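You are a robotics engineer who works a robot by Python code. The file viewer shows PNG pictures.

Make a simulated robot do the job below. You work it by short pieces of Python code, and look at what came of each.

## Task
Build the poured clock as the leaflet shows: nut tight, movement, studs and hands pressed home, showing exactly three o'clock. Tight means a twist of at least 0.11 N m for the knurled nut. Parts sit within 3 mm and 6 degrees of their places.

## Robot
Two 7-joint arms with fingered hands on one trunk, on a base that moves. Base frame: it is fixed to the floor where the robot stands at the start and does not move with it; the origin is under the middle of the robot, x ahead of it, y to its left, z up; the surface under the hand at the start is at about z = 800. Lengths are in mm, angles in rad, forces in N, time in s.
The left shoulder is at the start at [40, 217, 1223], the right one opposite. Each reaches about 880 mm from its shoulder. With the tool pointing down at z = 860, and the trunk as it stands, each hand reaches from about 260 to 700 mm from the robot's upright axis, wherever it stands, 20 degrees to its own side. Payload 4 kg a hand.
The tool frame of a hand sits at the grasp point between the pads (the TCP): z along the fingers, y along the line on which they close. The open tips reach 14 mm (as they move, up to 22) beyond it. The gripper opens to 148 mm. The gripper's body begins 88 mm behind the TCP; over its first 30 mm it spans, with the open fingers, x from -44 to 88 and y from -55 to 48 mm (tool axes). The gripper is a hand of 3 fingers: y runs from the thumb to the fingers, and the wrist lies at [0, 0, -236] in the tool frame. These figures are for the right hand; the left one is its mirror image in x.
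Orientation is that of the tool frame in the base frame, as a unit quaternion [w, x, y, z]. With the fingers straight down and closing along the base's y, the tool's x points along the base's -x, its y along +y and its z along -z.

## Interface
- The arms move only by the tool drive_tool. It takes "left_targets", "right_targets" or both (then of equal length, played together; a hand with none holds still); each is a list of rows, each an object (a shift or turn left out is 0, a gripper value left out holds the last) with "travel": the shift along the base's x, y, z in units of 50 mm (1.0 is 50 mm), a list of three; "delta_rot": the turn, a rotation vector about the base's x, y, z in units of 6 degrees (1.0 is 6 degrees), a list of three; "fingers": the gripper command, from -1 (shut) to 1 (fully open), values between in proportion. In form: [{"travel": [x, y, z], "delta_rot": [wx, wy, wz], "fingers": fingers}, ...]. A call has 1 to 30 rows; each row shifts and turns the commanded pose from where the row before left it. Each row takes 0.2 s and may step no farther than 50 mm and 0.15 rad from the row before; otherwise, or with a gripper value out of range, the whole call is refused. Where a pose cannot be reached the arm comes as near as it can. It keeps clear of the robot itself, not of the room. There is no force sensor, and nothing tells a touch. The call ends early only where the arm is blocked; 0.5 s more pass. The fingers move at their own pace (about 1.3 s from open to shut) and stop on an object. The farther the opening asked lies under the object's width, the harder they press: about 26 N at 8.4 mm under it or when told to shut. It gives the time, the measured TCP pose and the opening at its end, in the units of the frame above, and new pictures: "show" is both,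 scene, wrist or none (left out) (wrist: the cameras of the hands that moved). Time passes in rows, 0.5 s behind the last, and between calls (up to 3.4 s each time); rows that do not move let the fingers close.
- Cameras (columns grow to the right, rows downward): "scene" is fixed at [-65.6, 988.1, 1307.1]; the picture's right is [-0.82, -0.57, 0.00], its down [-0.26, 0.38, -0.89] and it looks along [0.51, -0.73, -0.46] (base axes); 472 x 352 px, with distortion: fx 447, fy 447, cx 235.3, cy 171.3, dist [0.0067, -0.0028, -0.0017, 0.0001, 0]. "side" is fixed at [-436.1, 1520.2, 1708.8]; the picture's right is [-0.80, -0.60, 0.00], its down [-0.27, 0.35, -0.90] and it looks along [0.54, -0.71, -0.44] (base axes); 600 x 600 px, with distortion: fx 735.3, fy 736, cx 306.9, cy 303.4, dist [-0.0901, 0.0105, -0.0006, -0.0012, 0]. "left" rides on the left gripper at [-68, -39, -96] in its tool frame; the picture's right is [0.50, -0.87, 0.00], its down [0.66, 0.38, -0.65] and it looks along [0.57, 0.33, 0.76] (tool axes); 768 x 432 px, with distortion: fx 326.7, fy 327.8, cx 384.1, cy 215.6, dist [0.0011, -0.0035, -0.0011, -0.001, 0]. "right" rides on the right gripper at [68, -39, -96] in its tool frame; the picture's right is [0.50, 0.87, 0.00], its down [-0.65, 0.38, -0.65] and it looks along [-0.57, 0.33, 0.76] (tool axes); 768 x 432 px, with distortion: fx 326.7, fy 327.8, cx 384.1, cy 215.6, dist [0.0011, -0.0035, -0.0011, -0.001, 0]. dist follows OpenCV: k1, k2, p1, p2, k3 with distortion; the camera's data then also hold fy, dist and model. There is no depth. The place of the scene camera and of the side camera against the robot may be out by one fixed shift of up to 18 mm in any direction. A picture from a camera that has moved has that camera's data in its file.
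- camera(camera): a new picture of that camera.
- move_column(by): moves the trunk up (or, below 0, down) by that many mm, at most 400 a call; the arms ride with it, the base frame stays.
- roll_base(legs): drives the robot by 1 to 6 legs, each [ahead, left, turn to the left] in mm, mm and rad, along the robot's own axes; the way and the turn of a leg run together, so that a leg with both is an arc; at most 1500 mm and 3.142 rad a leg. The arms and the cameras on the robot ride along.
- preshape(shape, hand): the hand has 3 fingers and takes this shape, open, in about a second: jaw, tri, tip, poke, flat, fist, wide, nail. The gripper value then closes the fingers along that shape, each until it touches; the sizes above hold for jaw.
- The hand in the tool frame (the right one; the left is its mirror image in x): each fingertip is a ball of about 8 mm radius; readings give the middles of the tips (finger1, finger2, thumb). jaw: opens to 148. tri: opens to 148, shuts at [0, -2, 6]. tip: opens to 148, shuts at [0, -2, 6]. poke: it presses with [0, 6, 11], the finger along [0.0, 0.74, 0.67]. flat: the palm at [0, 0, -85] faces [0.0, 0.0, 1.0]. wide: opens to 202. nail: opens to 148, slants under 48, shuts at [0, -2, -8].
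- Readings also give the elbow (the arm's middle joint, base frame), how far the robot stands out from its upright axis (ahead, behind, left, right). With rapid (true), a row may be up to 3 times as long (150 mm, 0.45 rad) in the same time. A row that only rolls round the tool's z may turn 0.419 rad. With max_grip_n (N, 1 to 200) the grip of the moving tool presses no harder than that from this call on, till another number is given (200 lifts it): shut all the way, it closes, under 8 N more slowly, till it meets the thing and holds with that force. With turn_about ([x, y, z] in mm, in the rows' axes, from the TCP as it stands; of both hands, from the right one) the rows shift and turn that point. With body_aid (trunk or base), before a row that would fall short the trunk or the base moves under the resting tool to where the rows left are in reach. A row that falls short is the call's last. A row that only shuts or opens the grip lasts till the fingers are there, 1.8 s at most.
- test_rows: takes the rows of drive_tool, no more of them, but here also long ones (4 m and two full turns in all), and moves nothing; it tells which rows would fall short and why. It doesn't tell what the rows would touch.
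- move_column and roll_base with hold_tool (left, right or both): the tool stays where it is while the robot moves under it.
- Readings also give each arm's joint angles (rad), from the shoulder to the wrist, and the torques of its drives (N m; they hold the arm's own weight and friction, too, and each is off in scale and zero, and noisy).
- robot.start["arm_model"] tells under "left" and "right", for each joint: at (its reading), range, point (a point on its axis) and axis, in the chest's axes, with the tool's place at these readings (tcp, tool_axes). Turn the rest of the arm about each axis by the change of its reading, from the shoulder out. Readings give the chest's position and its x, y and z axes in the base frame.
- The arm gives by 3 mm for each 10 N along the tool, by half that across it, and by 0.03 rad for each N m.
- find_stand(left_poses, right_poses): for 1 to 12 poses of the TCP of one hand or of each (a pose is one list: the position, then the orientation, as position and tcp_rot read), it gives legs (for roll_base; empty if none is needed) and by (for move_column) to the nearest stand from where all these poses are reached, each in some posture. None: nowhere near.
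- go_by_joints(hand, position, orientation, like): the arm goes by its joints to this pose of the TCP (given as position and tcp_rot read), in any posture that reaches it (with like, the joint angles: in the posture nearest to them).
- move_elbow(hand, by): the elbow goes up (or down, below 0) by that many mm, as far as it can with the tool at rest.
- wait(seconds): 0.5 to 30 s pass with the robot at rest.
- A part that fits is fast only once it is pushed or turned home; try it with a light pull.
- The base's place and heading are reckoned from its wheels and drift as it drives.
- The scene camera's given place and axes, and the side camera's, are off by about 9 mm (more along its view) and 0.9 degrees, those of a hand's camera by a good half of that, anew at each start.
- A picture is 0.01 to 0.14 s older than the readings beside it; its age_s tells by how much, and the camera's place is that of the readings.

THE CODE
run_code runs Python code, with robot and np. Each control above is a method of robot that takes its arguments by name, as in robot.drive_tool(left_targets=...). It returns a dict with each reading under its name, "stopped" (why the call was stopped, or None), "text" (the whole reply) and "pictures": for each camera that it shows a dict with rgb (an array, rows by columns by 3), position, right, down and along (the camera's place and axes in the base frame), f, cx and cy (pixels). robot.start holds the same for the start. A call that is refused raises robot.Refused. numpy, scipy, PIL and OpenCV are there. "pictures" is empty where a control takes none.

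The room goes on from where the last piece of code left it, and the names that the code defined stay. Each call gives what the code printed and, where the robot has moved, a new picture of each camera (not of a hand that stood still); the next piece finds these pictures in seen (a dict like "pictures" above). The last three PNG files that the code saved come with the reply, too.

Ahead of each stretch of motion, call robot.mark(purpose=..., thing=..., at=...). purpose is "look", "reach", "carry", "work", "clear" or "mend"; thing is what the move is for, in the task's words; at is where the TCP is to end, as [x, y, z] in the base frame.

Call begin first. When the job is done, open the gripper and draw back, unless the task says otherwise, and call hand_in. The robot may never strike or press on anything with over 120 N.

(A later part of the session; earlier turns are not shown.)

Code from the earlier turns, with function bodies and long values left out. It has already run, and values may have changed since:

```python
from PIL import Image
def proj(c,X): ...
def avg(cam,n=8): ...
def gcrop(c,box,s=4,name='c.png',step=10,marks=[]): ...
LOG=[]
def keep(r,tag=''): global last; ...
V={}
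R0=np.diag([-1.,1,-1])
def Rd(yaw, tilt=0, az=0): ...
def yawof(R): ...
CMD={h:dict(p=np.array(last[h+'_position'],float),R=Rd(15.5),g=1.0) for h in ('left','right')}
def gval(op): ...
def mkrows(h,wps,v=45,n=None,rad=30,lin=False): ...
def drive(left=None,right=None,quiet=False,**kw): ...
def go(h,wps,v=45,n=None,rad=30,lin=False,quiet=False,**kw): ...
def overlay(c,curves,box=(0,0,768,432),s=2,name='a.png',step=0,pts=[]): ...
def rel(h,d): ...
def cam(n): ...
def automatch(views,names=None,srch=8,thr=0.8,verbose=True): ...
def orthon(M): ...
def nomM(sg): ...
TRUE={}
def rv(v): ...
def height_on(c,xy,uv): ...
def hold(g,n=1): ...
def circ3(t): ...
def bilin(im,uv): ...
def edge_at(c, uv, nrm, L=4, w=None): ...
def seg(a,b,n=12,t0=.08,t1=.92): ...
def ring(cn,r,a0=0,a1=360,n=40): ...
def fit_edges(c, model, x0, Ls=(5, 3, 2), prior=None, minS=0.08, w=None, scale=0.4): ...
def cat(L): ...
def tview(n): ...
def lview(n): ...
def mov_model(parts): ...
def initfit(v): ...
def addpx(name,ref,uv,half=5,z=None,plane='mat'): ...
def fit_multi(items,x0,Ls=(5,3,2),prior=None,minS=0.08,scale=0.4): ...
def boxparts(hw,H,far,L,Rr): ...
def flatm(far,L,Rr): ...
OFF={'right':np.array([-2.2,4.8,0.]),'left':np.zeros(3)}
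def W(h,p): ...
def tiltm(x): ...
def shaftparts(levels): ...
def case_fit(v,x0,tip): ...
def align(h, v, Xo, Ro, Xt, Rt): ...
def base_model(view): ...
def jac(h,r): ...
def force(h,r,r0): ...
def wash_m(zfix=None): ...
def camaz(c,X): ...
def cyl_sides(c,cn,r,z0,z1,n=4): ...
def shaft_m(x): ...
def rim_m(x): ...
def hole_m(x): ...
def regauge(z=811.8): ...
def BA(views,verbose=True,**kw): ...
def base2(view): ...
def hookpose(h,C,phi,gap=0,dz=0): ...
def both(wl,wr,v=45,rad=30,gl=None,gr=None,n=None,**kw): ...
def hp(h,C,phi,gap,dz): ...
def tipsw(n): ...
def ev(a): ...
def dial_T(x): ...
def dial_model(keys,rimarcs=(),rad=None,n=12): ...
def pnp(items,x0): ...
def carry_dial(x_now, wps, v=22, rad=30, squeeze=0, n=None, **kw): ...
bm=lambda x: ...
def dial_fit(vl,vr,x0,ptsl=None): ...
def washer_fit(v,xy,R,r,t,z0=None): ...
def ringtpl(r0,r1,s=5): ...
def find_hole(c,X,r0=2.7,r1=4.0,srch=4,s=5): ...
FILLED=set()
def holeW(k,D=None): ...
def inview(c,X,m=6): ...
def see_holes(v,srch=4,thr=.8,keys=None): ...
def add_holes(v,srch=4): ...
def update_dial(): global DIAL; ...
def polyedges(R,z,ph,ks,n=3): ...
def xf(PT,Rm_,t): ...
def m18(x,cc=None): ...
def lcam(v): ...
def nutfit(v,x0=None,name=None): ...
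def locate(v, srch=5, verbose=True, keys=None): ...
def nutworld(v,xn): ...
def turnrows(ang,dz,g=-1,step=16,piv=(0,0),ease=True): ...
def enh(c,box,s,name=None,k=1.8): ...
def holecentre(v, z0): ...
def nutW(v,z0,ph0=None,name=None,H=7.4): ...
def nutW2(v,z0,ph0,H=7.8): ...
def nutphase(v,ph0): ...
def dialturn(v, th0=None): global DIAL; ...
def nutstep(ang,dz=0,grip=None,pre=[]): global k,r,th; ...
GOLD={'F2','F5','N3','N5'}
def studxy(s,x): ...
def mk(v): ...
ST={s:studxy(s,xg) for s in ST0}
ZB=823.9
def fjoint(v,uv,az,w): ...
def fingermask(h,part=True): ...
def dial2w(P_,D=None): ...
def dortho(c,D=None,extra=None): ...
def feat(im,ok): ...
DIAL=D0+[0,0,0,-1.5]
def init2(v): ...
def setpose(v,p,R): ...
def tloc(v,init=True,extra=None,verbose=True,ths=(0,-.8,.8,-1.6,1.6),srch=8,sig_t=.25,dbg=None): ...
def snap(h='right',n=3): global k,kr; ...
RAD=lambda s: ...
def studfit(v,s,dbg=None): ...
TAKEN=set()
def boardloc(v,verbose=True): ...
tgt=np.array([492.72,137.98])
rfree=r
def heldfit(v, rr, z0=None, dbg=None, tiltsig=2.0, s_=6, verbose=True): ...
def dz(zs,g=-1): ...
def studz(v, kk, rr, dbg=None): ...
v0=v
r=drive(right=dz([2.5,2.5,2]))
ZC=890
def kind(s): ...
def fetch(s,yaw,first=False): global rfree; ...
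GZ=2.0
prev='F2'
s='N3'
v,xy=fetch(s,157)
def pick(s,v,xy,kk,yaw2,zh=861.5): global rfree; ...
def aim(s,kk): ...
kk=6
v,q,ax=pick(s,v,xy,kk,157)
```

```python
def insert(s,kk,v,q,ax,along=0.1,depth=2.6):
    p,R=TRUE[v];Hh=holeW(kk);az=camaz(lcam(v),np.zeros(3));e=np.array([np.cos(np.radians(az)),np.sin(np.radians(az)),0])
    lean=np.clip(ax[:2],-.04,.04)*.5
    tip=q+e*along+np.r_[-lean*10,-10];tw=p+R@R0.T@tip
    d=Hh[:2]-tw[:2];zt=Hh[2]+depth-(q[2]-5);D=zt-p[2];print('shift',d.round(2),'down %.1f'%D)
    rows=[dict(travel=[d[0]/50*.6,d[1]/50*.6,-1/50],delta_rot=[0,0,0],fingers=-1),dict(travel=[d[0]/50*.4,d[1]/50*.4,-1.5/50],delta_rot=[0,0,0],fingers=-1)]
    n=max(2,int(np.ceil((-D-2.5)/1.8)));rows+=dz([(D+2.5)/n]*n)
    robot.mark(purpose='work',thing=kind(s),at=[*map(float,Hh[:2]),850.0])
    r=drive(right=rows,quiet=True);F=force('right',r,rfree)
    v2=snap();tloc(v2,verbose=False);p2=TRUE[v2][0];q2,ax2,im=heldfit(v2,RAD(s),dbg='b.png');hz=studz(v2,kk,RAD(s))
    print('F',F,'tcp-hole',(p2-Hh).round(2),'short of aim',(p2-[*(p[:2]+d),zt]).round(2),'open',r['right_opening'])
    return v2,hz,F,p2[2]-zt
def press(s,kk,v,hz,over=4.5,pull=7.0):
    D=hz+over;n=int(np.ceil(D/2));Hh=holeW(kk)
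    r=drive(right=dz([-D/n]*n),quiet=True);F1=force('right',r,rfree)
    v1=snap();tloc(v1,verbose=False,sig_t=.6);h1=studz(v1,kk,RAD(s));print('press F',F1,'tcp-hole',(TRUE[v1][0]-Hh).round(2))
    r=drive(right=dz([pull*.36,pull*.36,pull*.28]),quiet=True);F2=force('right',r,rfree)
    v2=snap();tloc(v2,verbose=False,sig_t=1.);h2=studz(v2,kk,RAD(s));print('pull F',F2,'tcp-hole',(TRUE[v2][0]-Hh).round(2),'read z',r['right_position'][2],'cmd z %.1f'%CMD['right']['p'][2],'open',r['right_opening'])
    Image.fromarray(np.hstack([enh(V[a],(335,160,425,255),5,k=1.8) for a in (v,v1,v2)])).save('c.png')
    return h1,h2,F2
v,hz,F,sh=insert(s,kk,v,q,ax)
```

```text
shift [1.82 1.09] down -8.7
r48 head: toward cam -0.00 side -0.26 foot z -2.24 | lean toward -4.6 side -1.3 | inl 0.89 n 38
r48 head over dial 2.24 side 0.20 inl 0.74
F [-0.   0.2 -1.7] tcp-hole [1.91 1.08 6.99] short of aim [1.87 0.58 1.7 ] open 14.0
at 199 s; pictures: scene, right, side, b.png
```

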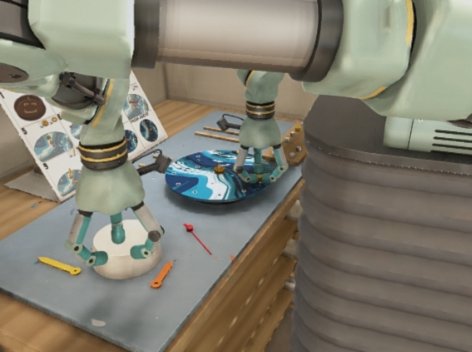

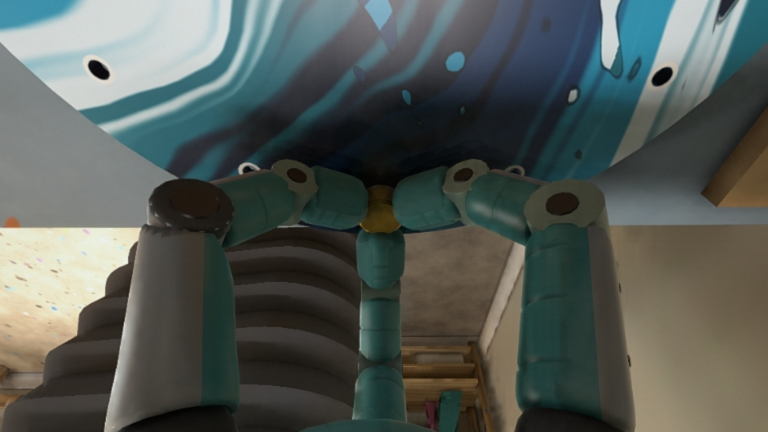

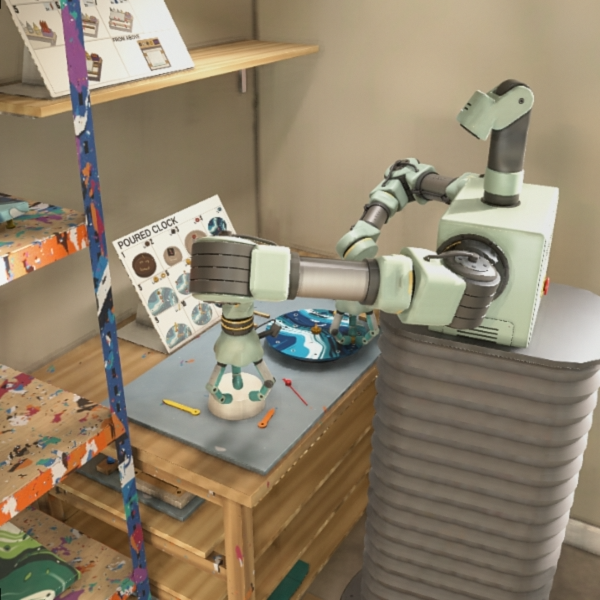

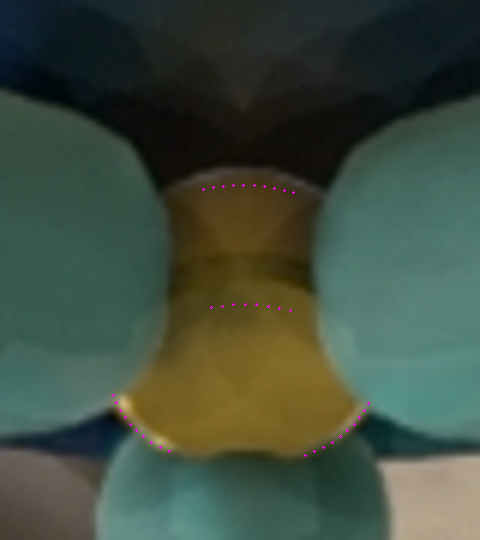

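```python
for tag,r_ in LOG[-4:]: print(r_['t'],r_['right_position'],r_['right_joint angles'],r_['right_joint torques'],r_['chest position'],r_['right_fingertips'],r_['right_opening'])
print(CMD['right']['p'])
for a in ('r47','r48'): print(a,V[a]['position'],V[a].get('age_s'));tloc(a)
v3=snap();tloc(v3)
Image.fromarray(np.hstack([enh(V[a],(345,165,415,245),7,k=2.2) for a in ('r47','r48',v3)])).save('a.png')
Image.fromarray(np.hstack([enh(V[a],(345,165,415,245),7,k=1.6) for a in ('r38','r42','r43')])).save('b.png')
```

```text
191.8 [414.4, -59.8, 847.1] [1.703, 1.567, -2.21, 1.995, -2.176, 1.326, -0.782] [5.43, -3.21, 6.14, 0.49, 0.02, -0.04, 0.29] [-5.9, 337.3, 1227.3] [[19.9, 10.8, -8.0], [-20.1, 10.4, -8.0], [0.4, -23.8, -7.3]] 29.7
194.4 [414.4, -58.6, 826.5] [1.655, 1.534, -2.236, 1.965, -2.166, 1.232, -0.728] [5.89, -2.89, 6.21, 0.32, 0.0, -0.16, 0.27] [-5.9, 337.3, 1227.3] [[13.6, 7.4, -9.2], [-11.8, 6.8, -7.2], [-0.2, -15.3, -9.7]] 14.6
197.5 [376.2, 229.7, 861.4] [1.452, 0.84, -1.95, 2.306, -2.402, 1.538, 0.194] [12.29, 0.18, 5.52, 1.07, -0.05, -0.17, 0.25] [-4.8, 338.4, 1229.5] [[13.6, 7.4, -9.2], [-11.8, 6.8, -7.2], [-0.2, -15.3, -9.7]] 14.6
199.3 [379.0, 232.1, 854.4] [1.435, 0.831, -1.951, 2.279, -2.409, 1.525, 0.188] [12.22, -0.65, 5.07, 0.82, -0.04, -0.19, 0.27] [-4.8, 338.7, 1229.5] [[13.6, 7.4, -9.2], [-11.2, 7.2, -7.9], [-0.2, -15.3, -9.7]] 14.0
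[378.54394802 227.40365104 853.61353073]
r47 [453.2 239.8 957.6] 0.038
r47 blocks 89 ncc 0.99 rms 0.46 tcp [374.95 229.73 862.22] corr [-0.44 -0.81  0.46 -0.06 -0.06  0.05] sd [0.06 0.05 0.17] yaw 156.59 tilt [-0.17 -0.1 ]
r48 [458.  241.5 950.2] 0.032
r48 blocks 78 ncc 0.99 rms 0.37 tcp [378.64 231.4  855.23] corr [-0.57 -1.1   0.67  0.03  0.    0.26] sd [0.04 0.04 0.16] yaw 156.82 tilt [-0.24 -0.05]
r49 blocks 77 ncc 0.99 rms 0.36 tcp [378.64 231.4  855.21] corr [-0.57 -1.1   0.66  0.02 -0.01  0.26] sd [0.04 0.04 0.16] yaw 156.82 tilt [-0.22 -0.05]
at 199 s; pictures: a.png, b.png
```

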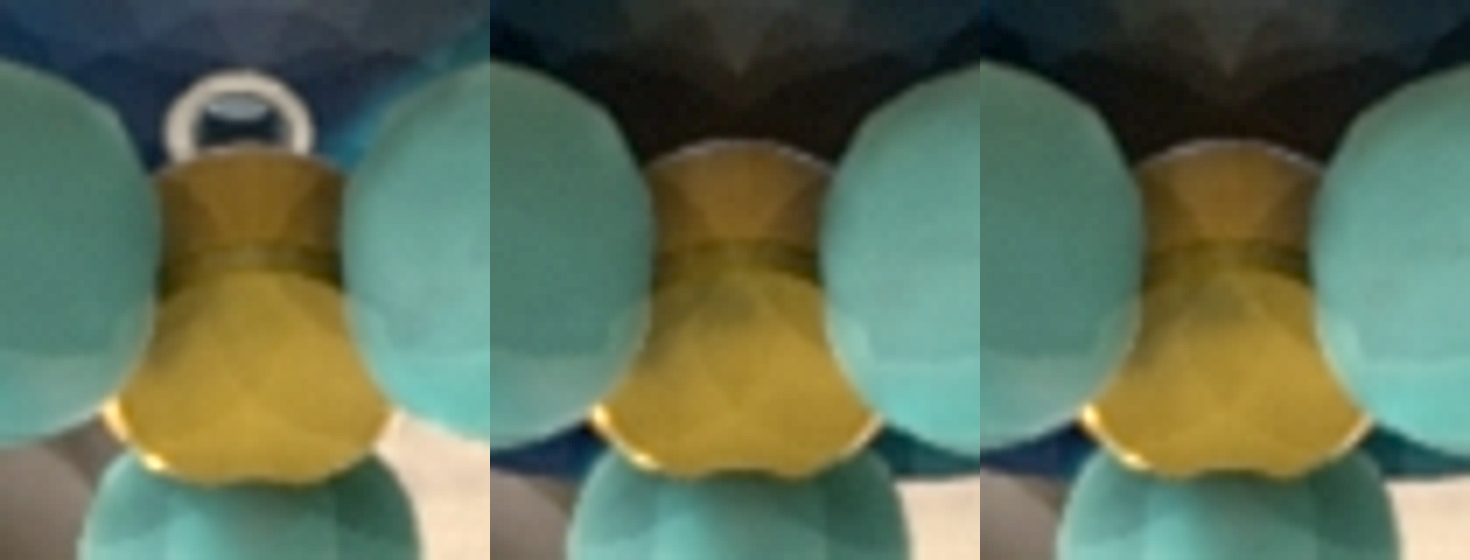

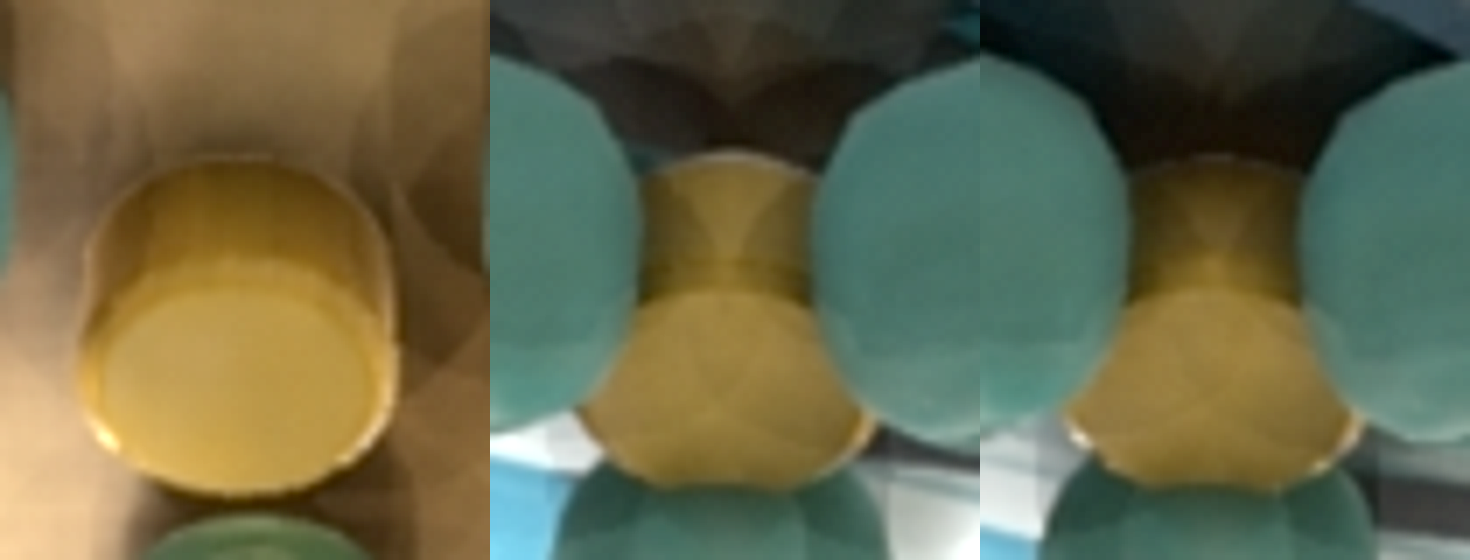

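```python
def mv(L,g=-1): return [dict(travel=[a/50 for a in d],delta_rot=[0,0,0],fingers=g) for d in L]
r=drive(right=mv([(-1.2,-.45,.6),(-.6,-.25,0),(0,0,-1.2),(0,0,-1.4)]),quiet=True);F=force('right',r,rfree)
v=snap();tloc(v);print(F,'tcp-hole',(TRUE[v][0]-holeW(kk)).round(2),r['right_opening']);hz=studz(v,kk,8.75)
Image.fromarray(np.hstack([enh(V[a],(345,165,415,245),7,k=2.2) for a in ('r48',v)])).save('a.png')
```

```text
r50 blocks 78 ncc 0.99 rms 0.42 tcp [377.49 231.24 855.04] corr [ 0.04 -1.02  0.82  0.03  0.04  0.15] sd [0.04 0.04 0.17] yaw 156.76 tilt [-0.16 -0.  ]
[-0.9  0.5 -5.8] tcp-hole [0.76 0.93 6.81] 14.1
r50 head over dial 2.92 side -0.30 inl 0.79
at 200 s; pictures: scene, side, a.png
```

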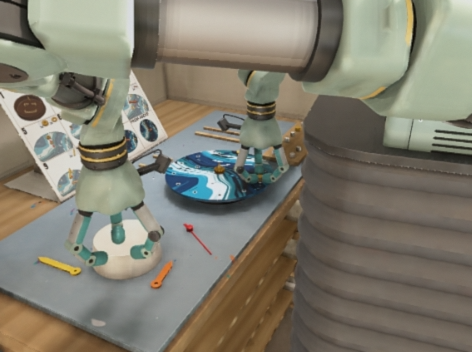

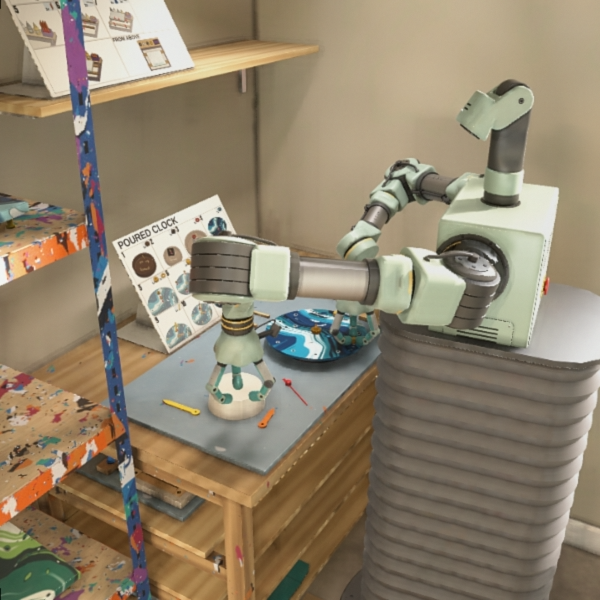

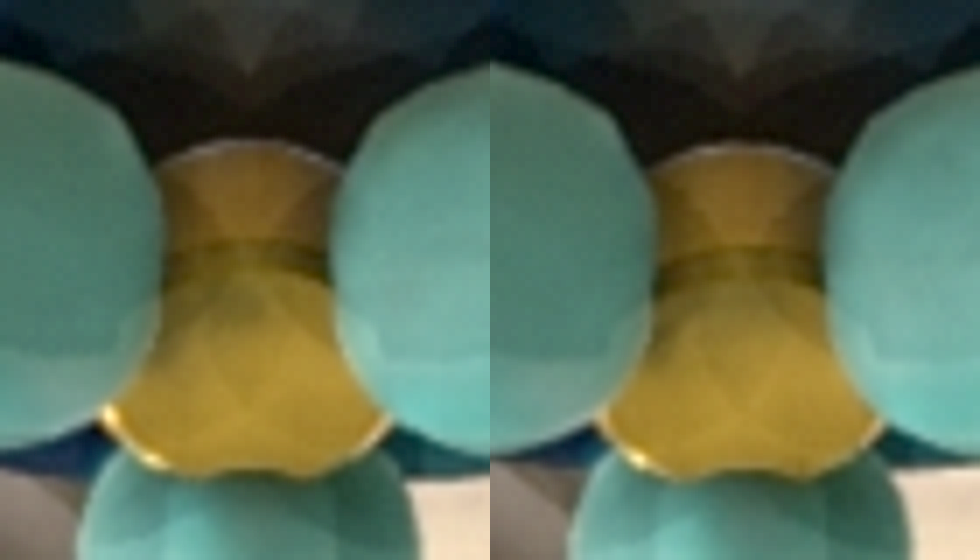

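```python
r=drive(right=mv([(-.2,-.4,1.2),(-.4,-.2,0),(-.4,0,0),(0,0,-.6)]),quiet=True);F=force('right',r,rfree)
v=snap();tloc(v);print(F,'tcp-hole',(TRUE[v][0]-holeW(kk)).round(2),r['right_opening'],r['right_fingertips']);hz=studz(v,kk,8.75)
Image.fromarray(np.hstack([enh(V[a],(345,165,415,245),7,k=2.2) for a in ('r50',v)])).save('a.png')
```

```text
r51 blocks 77 ncc 0.99 rms 0.41 tcp [377.36 231.16 854.98] corr [ 0.09 -0.71  0.62 -0.06  0.04 -0.  ] sd [0.04 0.04 0.17] yaw 156.67 tilt [-0.07  0.02]
[-1.5 -0.7 -3.4] tcp-hole [0.63 0.85 6.75] 14.1 [[13.6, 7.4, -9.2], [-11.2, 7.2, -7.9], [-0.4, -13.8, -9.4]]
r51 head over dial 3.17 side -0.25 inl 0.71
at 201 s; pictures: scene, side, a.png
```

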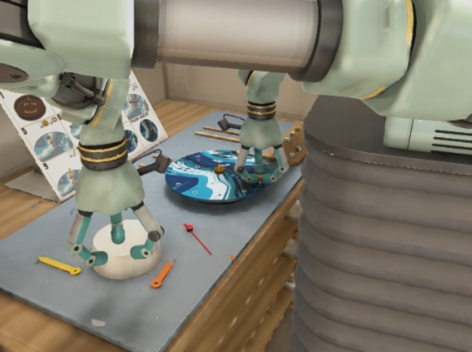

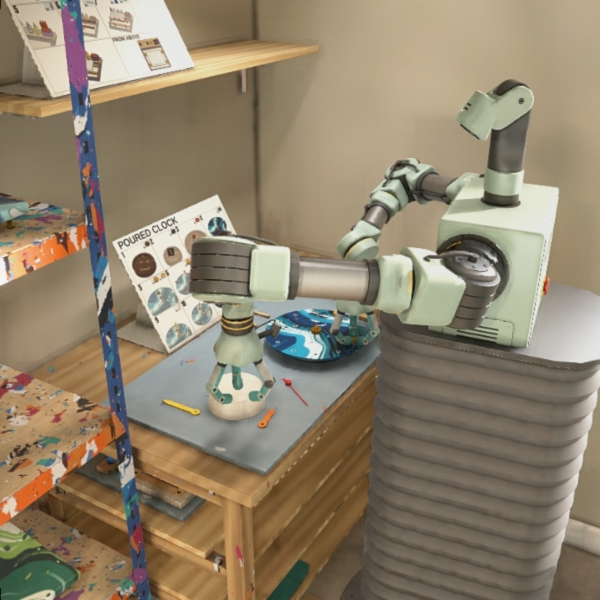

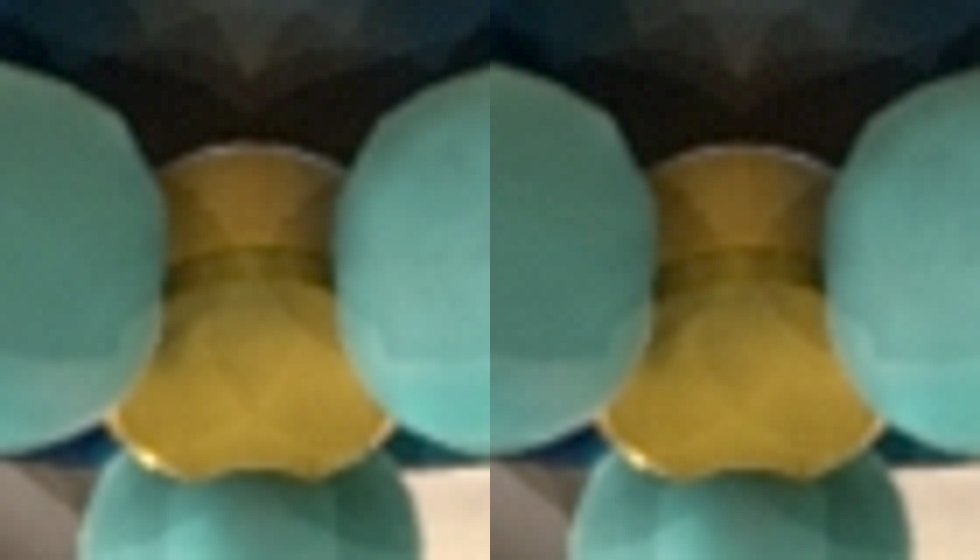

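```python
r=drive(right=mv([(0,0,2.2),(0,0,1.6)]),quiet=True);F=force('right',r,rfree)
v=snap();tloc(v);print(F,'tcp-hole',(TRUE[v][0]-holeW(kk)).round(2),r['right_opening'],r['right_fingertips'],'OFF',TRUE[v][0]-CMD['right']['p']);hz=studz(v,kk,8.75)
Image.fromarray(np.hstack([enh(V[a],(345,165,415,245),7,k=2.2) for a in ('r51',v)])).save('a.png')
sc=avg('scene',12);sd=avg('side',12)
u=proj(cam('sc0'),holeW(6))[0].astype(int);a=gcrop(sc,(u[0]-20,u[1]-20,u[0]+20,u[1]+15),16,None,0)
u=proj(cam('sd0'),holeW(6))[0].astype(int);b=gcrop(sd,(u[0]-20,u[1]-20,u[0]+20,u[1]+15),16,None,0)
Image.fromarray(np.hstack([a,b])).save('b.png')
```

```text
r52 blocks 79 ncc 0.99 rms 0.39 tcp [375.97 230.61 855.49] corr [-0.13 -0.41  0.53 -0.02 -0.03  0.11] sd [0.05 0.05 0.17] yaw 156.74 tilt [-0.14 -0.08]
[-0.5 -0.8  3.5] tcp-hole [-0.75  0.29  7.25] 13.4 [[13.6, 7.4, -9.2], [-11.2, 7.2, -7.9], [-0.4, -13.8, -9.4]] OFF [ 0.22759706  4.50202223 -0.52822127]
r52 head over dial 4.32 side -0.62 inl 0.87
at 202 s; pictures: scene, side, a.png, b.png
```

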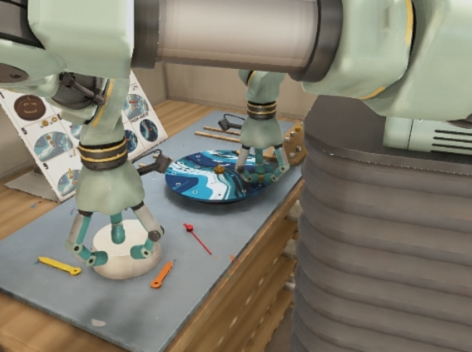

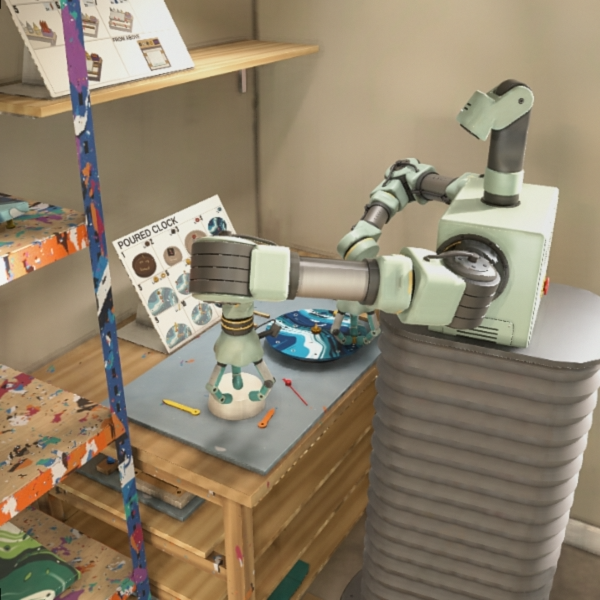

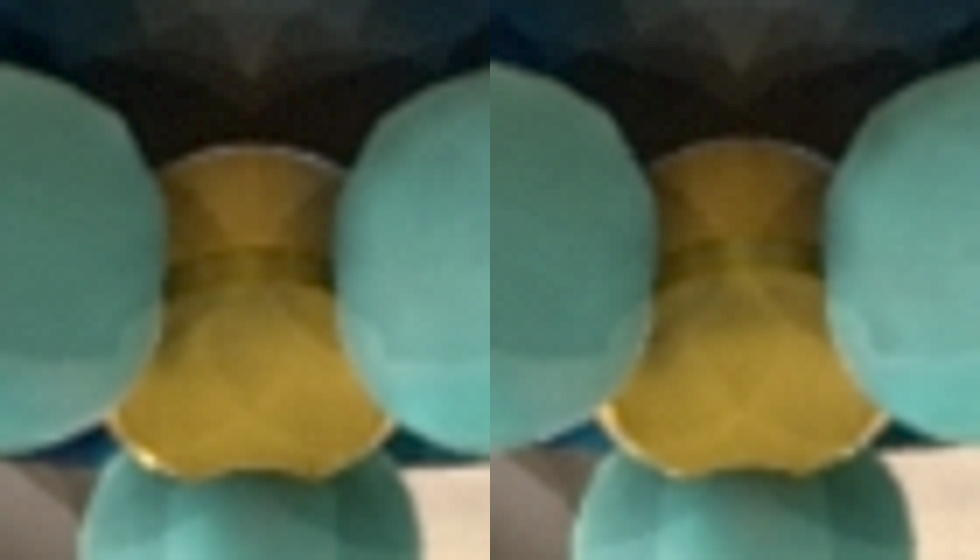

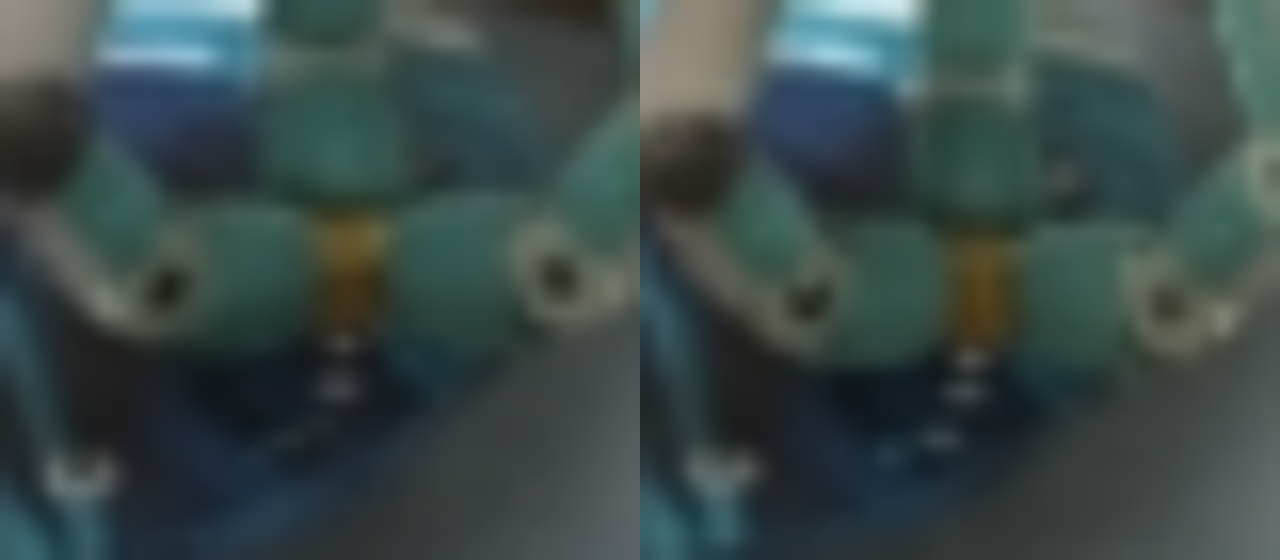

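```python
r=drive(right=mv([(-.2,.7,0),(0,0,-1.2),(0,0,-1.4)]),quiet=True);F=force('right',r,rfree)
v=snap();tloc(v);print(F,'tcp-hole',(TRUE[v][0]-holeW(kk)).round(2),r['right_opening'],r['right_fingertips'],'OFF',TRUE[v][0]-CMD['right']['p']);hz=studz(v,kk,8.75)
Image.fromarray(np.hstack([enh(V[a],(345,165,415,245),7,k=2.2) for a in ('r52',v)])).save('a.png')
```

```text
code113:17: RuntimeWarning: overflow encountered in cast
  uv=fproj(np.array(c['position']),Rm(c),c,X).astype(np.float32);bad=(Y[:,2]<20)|(np.abs(Y[:,:2]/Y[:,2:]).max(1)>1.5);uv[bad]=-10
r53 blocks 76 ncc 0.99 rms 0.39 tcp [375.43 230.86 853.13] corr [-0.57 -1.51  0.42 -0.03 -0.03  0.17] sd [0.04 0.04 0.18] yaw 156.81 tilt [-0.12 -0.06]
[ 0.  -0.1  0.1] tcp-hole [-1.3   0.55  4.9 ] 13.3 [[13.6, 7.4, -9.2], [-11.2, 7.2, -7.9], [-0.4, -13.8, -9.4]] OFF [-0.11745293  4.05970427 -0.2789989 ]
r53 head over dial 2.48 side -0.45 inl 0.92
at 203 s; pictures: scene, side, a.png
```

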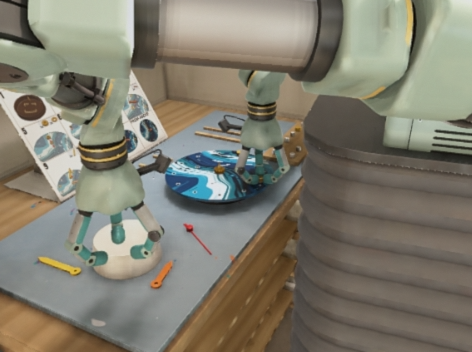

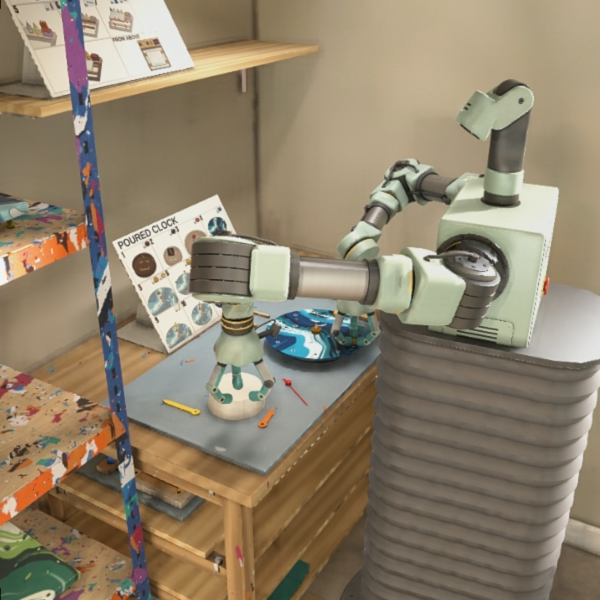

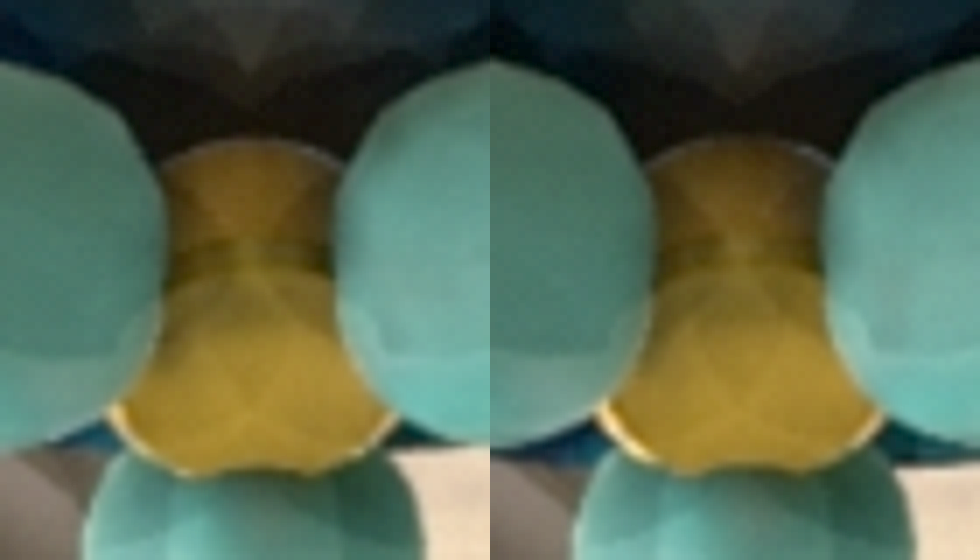

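```python
h1,h2,F2=press(s,kk,v,hz,over=4.8,pull=7.5)
```

```text
r54 head over dial 0.02 side -0.46 inl 0.71
press F [ 0.4  2.  -7. ] tcp-hole [-1.21  0.62  1.18]
r55 head over dial -0.00 side -0.49 inl 0.84
pull F [-1.6 -0.9  7. ] tcp-hole [-1.38  0.17  2.14] read z 851.8 cmd z 853.6 open 12.3
at 205 s; pictures: scene, side, c.png
```

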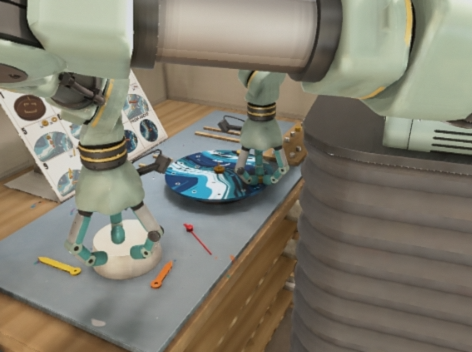

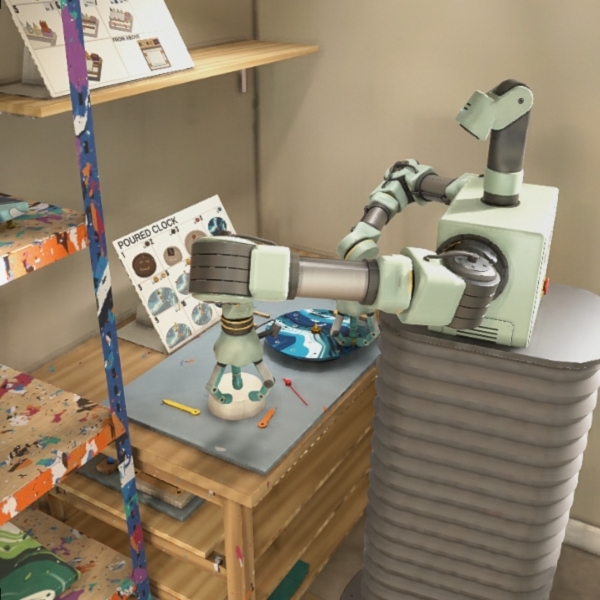

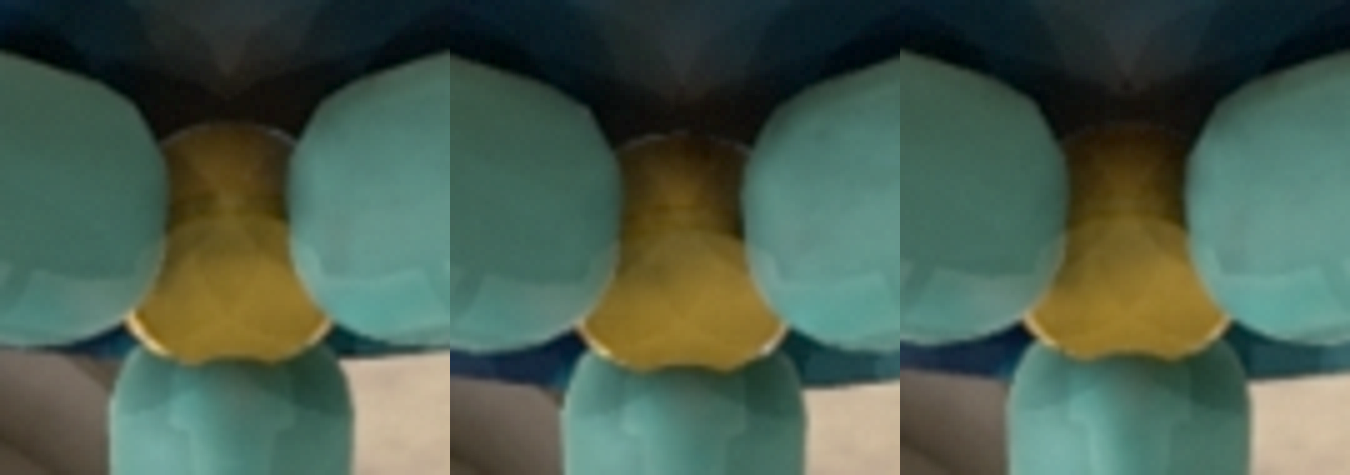

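```python
FILLED.add(6)
import warnings;warnings.filterwarnings('ignore')
def balls(v,rr,dbg=False):
    c=lcam(v);out=[];cur=[];ca=camaz(c,np.zeros(3));sg=1 if V[v]['hand']=='right' else -1
    for az,(arcs) in ((-90,None),(150,None),(30,None)) if sg==1 else ((-90,None),(30,None),(150,None)):
        e=np.array([np.cos(np.radians(az)),np.sin(np.radians(az)),0]);P0=e*(rr+6.5)+[0,0,9.2]
        u0=proj(c,P0)[0];far=abs((az-ca+180)%360-180)>150
        angs=np.r_[np.linspace(-40,15,10),np.linspace(165,220,10)] if far else (np.linspace(-25,100,22) if u0[0]<c['cx'] else np.linspace(80,205,22))
        def m(x):
            Pc=P0+[x[0],x[1],0];d=Pc-c['position'];d/=np.linalg.norm(d);a=np.cross(c['down'],d);a/=np.linalg.norm(a);b=np.cross(d,a);t=np.radians(angs)[:,None]
            return Pc+x[2]*(a*np.cos(t)+b*np.sin(t)),-a*np.sin(t)+b*np.cos(t)
        x,i=fit_multi([(c,m)],[0,0,8.6],Ls=(5,3,1.5),prior=[3,3,.03],minS=.03);out.append(P0+[x[0],x[1],0]);cur.append(i['cur'][0][0])
    cc,r_=circ3(out);e=np.array([np.cos(np.radians(ca)),np.sin(np.radians(ca))]);n=np.array([-e[1],e[0]])
    t=V[v]['tips']@R0.T;c2,r2=circ3(t)
    if dbg: return overlay(c,[np.vstack(cur)],(320,160,440,275),4,None)
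    return np.array([cc@e,cc@n,r_]),np.array([c2@e,c2@n,r2])
for a,kk_ in (('r39',0),('r40',0),('r41',0),('r42',0),('r43',3),('r44',3),('r45',3),('r47',0),('r48',0),('r50',0),('r52',0),('r53',6),('r54',6),('r55',6)):
    b,t=balls(a,8.75);s_=''
    if kk_:
        p,R=TRUE[a];w=R0@R.T@(holeW(kk_)-p);ca=np.radians(camaz(lcam(a),np.zeros(3)));s_='true along %.2f side %.2f'%(w[0]*np.cos(ca)+w[1]*np.sin(ca),-w[0]*np.sin(ca)+w[1]*np.cos(ca))
    print(a,'img',b.round(2),'read',t.round(2),s_)
Image.fromarray(np.clip(np.hstack([balls(a,8.75,True) for a in ('r43','r47','r53')])*1.6,0,255).astype(np.uint8)).save('a.png')
```

```text
r39 img [ 1.61  0.   14.72] read [-0.33  0.87 14.91] 
r40 img [ 1.57 -0.04 14.8 ] read [-0.33  0.87 14.91] 
r41 img [ 1.41  0.09 15.06] read [ 0.63  0.78 14.51] 
r42 img [ 1.91  0.62 14.9 ] read [ 0.39  0.5  13.97] 
r43 img [ 2.43  0.56 14.69] read [ 0.39  0.5  13.97] true along -0.05 side 0.26
r44 img [ 2.08  0.43 14.83] read [ 0.84  0.73 13.96] true along 0.73 side 0.31
r45 img [ 2.22  0.46 14.78] read [-0.24  0.49 14.37] true along 0.61 side 0.50
r47 img [ 2.4  -0.51 14.87] read [ 1.2  -0.06 14.82] 
r48 img [ 2.42 -0.21 14.33] read [ 1.42 -0.05 14.73] 
r50 img [ 2.34 -0.41 14.31] read [ 0.94 -0.9  14.23] 
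r52 img [ 0.22 -0.54 15.47] read [ 0.94 -0.9  14.23] 
r53 img [ 3.02 -0.37 14.2 ] read [ 0.94 -0.9  14.23] true along 1.25 side -0.67
r54 img [ 2.76 -0.72 14.17] read [ 0.94 -0.9  14.23] true along 1.14 side -0.74
r55 img [ 1.83 -0.3  14.79] read [ 0.9  -0.97 14.18] true along 1.33 side -0.32
at 205 s; pictures: a.png
```

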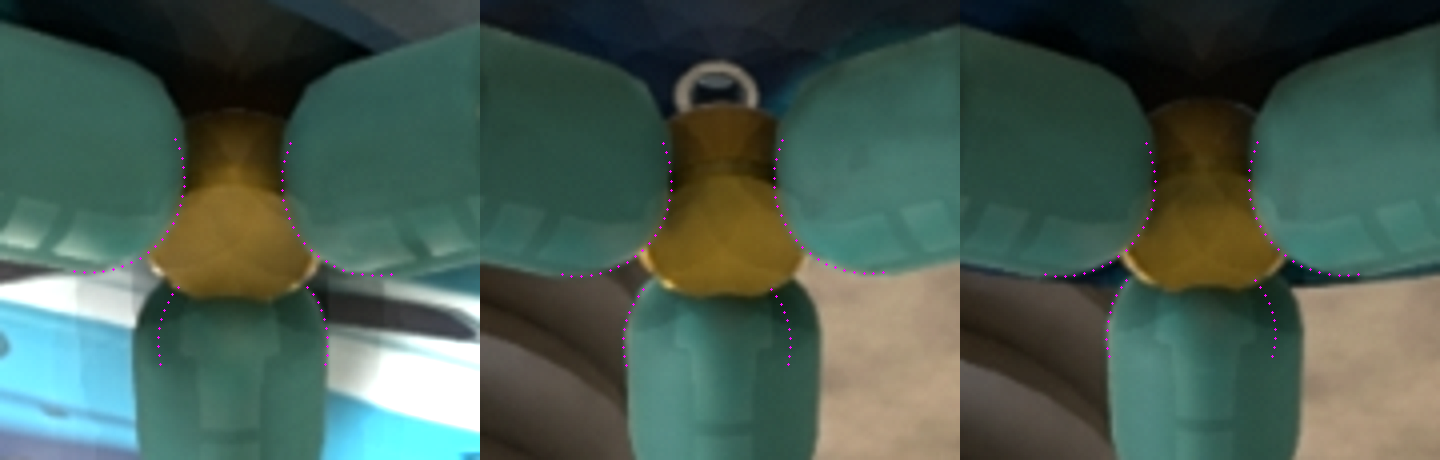

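```python
def balls(v,rr,dbg=False):
    c=lcam(v);out=[];cur=[];ca=camaz(c,np.zeros(3))
    for az in (-90,150,30):
        e=np.array([np.cos(np.radians(az)),np.sin(np.radians(az)),0]);P0=e*(rr+6.8)+[0,0,9.2]
        u0=proj(c,P0)[0];far=abs((az-ca+180)%360-180)>150
        angs=np.r_[np.linspace(-52,0,14),np.linspace(180,232,14)] if far else (np.linspace(-25,100,22) if u0[0]<c['cx'] else np.linspace(80,205,22))
        def m(x):
            Pc=P0+[x[0],x[1],0];d=Pc-c['position'];d/=np.linalg.norm(d);a=np.cross(c['down'],d);a/=np.linalg.norm(a);b=np.cross(d,a);t=np.radians(angs)[:,None]
            return Pc+(9.9 if far else 8.6)*(a*np.cos(t)+b*np.sin(t)),-a*np.sin(t)+b*np.cos(t)
        x,i=fit_multi([(c,m)],[0,0],Ls=(5,3,1.5),prior=[3,3],minS=.03);out.append(P0+[x[0],x[1],0]);cur.append(i['cur'][0][0])
    e=np.array([np.cos(np.radians(ca)),np.sin(np.radians(ca))]);n=np.array([-e[1],e[0]]);cc,r_=circ3(out)
    t=V[v]['tips']@R0.T;c2,r2=circ3(t)
    if dbg: return overlay(c,[np.vstack(cur)],(320,160,440,275),4,None)
    return np.array([cc@e,cc@n,r_]),np.array([c2@e,c2@n,r2]),np.array(out)[:,:2]@e
def headc(v,rr):
    # head in the hand, upright, from its top face only: sideways offset, and foot height if it were on the axis
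    c=lcam(v);az=camaz(c,np.zeros(3));w=22 if rr>8 else 22;e=np.array([np.cos(np.radians(az)),np.sin(np.radians(az)),0]);n=np.array([-e[1],e[0],0])
    PT=cat([ring((0,0,0),rr,az-w,az+w,10),ring((0,0,9.9),rr-1.25,az-w,az+w,8),ring((0,0,9.2),rr-.1,az+(105 if rr>8 else 118),az+150,10),ring((0,0,9.2),rr-.1,az-150,az-(105 if rr>8 else 118),10)])
    best=None
    for d in (-1,-2,-3,-4):
      for s0 in (-.7,0,.7):
        x,i=fit_multi([(c,lambda x:(PT[0]+n*x[1]+[0,0,x[0]],PT[1]))],[d,s0],Ls=(2,1.5,1.2),prior=[3,2],minS=.03)
        sc_=i['inl']*i['n']-5*i['med']
        if best is None or sc_>best[0]: best=(sc_,x,i)
    return best[1],best[2]
for a,kk_ in (('r39',0),('r40',0),('r41',0),('r42',0),('r43',3),('r44',3),('r45',3),('r47',0),('r48',0),('r50',0),('r52',0),('r53',6),('r54',6),('r55',6)):
    b,t,al=balls(a,8.75);s_='';x,i=headc(a,8.75)
    if kk_:
        p,R=TRUE[a];w=R0@R.T@(holeW(kk_)-p);ca=np.radians(camaz(lcam(a),np.zeros(3)));s_='true along %.2f side %.2f'%(w[0]*np.cos(ca)+w[1]*np.sin(ca),-w[0]*np.sin(ca)+w[1]*np.cos(ca))
    print(a,'img',b.round(2),al.round(1),'read',t.round(2),'head',x.round(2),s_)
Image.fromarray(np.clip(np.hstack([balls(a,8.75,True) for a in ('r43','r47','r53')])*1.6,0,255).astype(np.uint8)).save('a.png')
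```

```text
r39 img [ 1.81 -0.   14.62] [  8.4   8.6 -12.8] read [-0.33  0.87 14.91] head [-1.01 -0.15] 
r40 img [ 1.46 -0.   14.86] [  8.5   8.8 -13.4] read [-0.33  0.87 14.91] head [-1.04 -0.14] 
r41 img [ 1.8   0.1  14.86] [  8.6   9.3 -13.1] read [ 0.63  0.78 14.51] head [-1.7  -0.23] 
r42 img [ 1.98  0.54 14.88] [  9.3   8.9 -12.9] read [ 0.39  0.5  13.97] head [-1.96  0.4 ] 
r43 img [ 2.11  0.53 14.79] [  9.    9.1 -12.7] read [ 0.39  0.5  13.97] head [-1.84  0.07] true along -0.05 side 0.26
r44 img [ 2.2   0.42 14.76] [  9.1   9.1 -12.6] read [ 0.84  0.73 13.96] head [-1.62  0.55] true along 0.73 side 0.31
r45 img [ 2.24  0.47 14.76] [  8.9   9.6 -12.5] read [-0.24  0.49 14.37] head [-2.82  0.14] true along 0.61 side 0.50
r47 img [ 2.74 -0.5  14.71] [  8.5   9.5 -12. ] read [ 1.2  -0.06 14.82] head [-3.32 -0.82] 
r48 img [ 3.08 -0.19 14.06] [  8.4   8.6 -11. ] read [ 1.42 -0.05 14.73] head [-3.24 -0.91] 
r50 img [ 3.   -0.41 14.04] [  8.2   8.6 -11. ] read [ 0.94 -0.9  14.23] head [-2.88 -1.  ] 
r52 img [ 2.96 -0.46 14.14] [  8.4   9.1 -11.2] read [ 0.94 -0.9  14.23] head [-3.49 -1.19] 
r53 img [ 3.19 -0.3  14.07] [  8.5   8.3 -10.9] read [ 0.94 -0.9  14.23] head [-3.88 -1.19] true along 1.25 side -0.67
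r54 img [ 3.5 -0.7 13.9] [  8.    8.6 -10.4] read [ 0.94 -0.9  14.23] head [-2.28 -1.21] true along 1.14 side -0.74
r55 img [ 3.55 -0.25 14.02] [  8.8   9.4 -10.5] read [ 0.9  -0.97 14.18] head [-3.72 -0.88] true along 1.33 side -0.32
at 205 s; pictures: a.png
```

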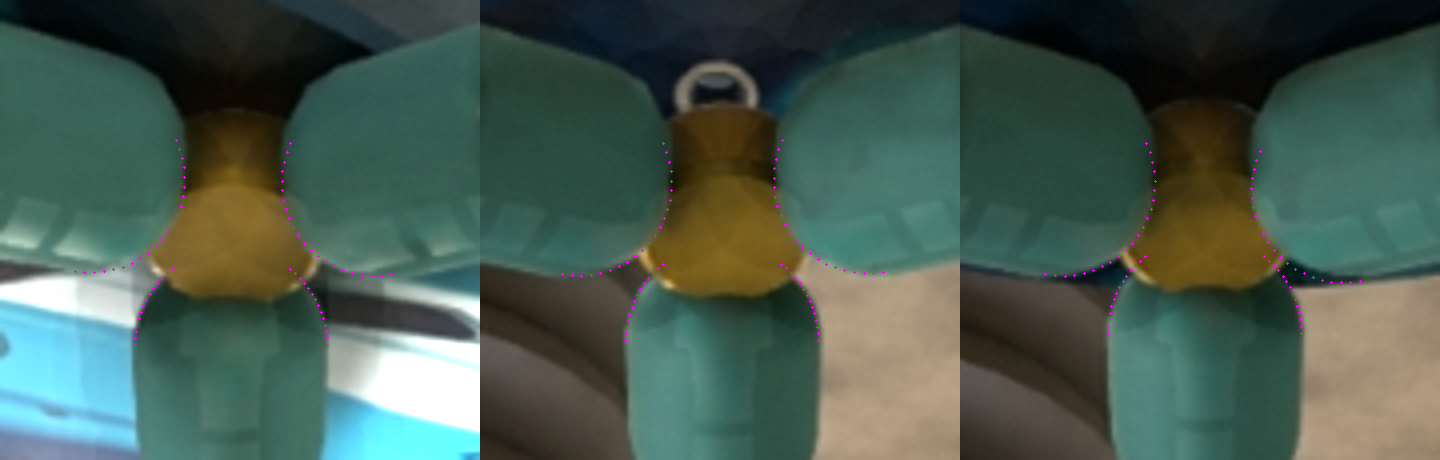

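```python
BIAS={8.75:np.array([-1.85,-.1]),6.5:np.array([-1.85,-.1])}
def inhand(v,rr,verbose=True):
    b,t,al=balls(v,rr);x,i=headc(v,rr)
    A=np.array([b[0]+BIAS[rr][0],t[0],(-x[0]-1.9)*.7]);S=np.array([b[1]+BIAS[rr][1],t[1],x[1]+.35])
    a=(np.median(A)+A.mean())/2;s_=(np.median(S)+S.mean())/2;zf=x[0]+a/.87
    if verbose: print(v,'along',A.round(2),'side',S.round(2),'-> %.2f %.2f foot %.2f'%(a,s_,zf),'head inl %.2f'%i['inl'],'r %.2f'%b[2])
    c=lcam(v);az=np.radians(camaz(c,np.zeros(3)))
    c2=dict(c);c2['rgb']=np.clip(255*(c['rgb']/255.*1.5)**.8,0,255).astype(np.uint8);overlay(c2,[i['cur'][0][0]],(335,160,425,255),6,'b.png')
    return np.array([a*np.cos(az)-s_*np.sin(az),a*np.sin(az)+s_*np.cos(az),zf])
def aim(s,kk):
    v=snap();tloc(v,verbose=False);Hh=holeW(kk);q=inhand(v,RAD(s));p,R=TRUE[v];w=p+R@R0.T@q-Hh
    print(v,'open',last['right_opening'],'tcp-hole',(p-Hh).round(2),'foot-hole',w.round(2),'OFF',(p-CMD['right']['p']).round(1),'F',force('right',last,rfree))
    return v,w
def approach(w,h,step=2.2):
    D=h-w[2];n=max(1,int(np.ceil((-D-1.5)/step)))
    return drive(right=mv([(-w[0]*.7,-w[1]*.7,-.5),(-w[0]*.3,-w[1]*.3,-1.)]+[(0,0,(D+1.5)/n)]*n),quiet=True)
prev=s;s='F5';kk=12
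v,xy=fetch(s,97)
```

```text
elbow [232.1, -190.6, 1211.5] wall gap 145 q7 -0.131 open 28.6
r56 ['F1', 'F3', 'F4', 'F5', 'F6', 'N1', 'N2', 'N4', 'N5', 'N6'] shift [ 0.17  0.89 -0.88] sd [0.06 0.05 0.06] inl 0.84 tcp [ 473.59 -138.9   845.78]
F5 at [ 474.62 -141.74    8.76] vs grid [-0.31 -0.19] inl 0.88 n 42 med 0.31
tcp-stud [-1.02  2.84 21.88] OFF [-1.3  6.6 -1. ]
at 209 s; pictures: scene, right, side, a.png
```

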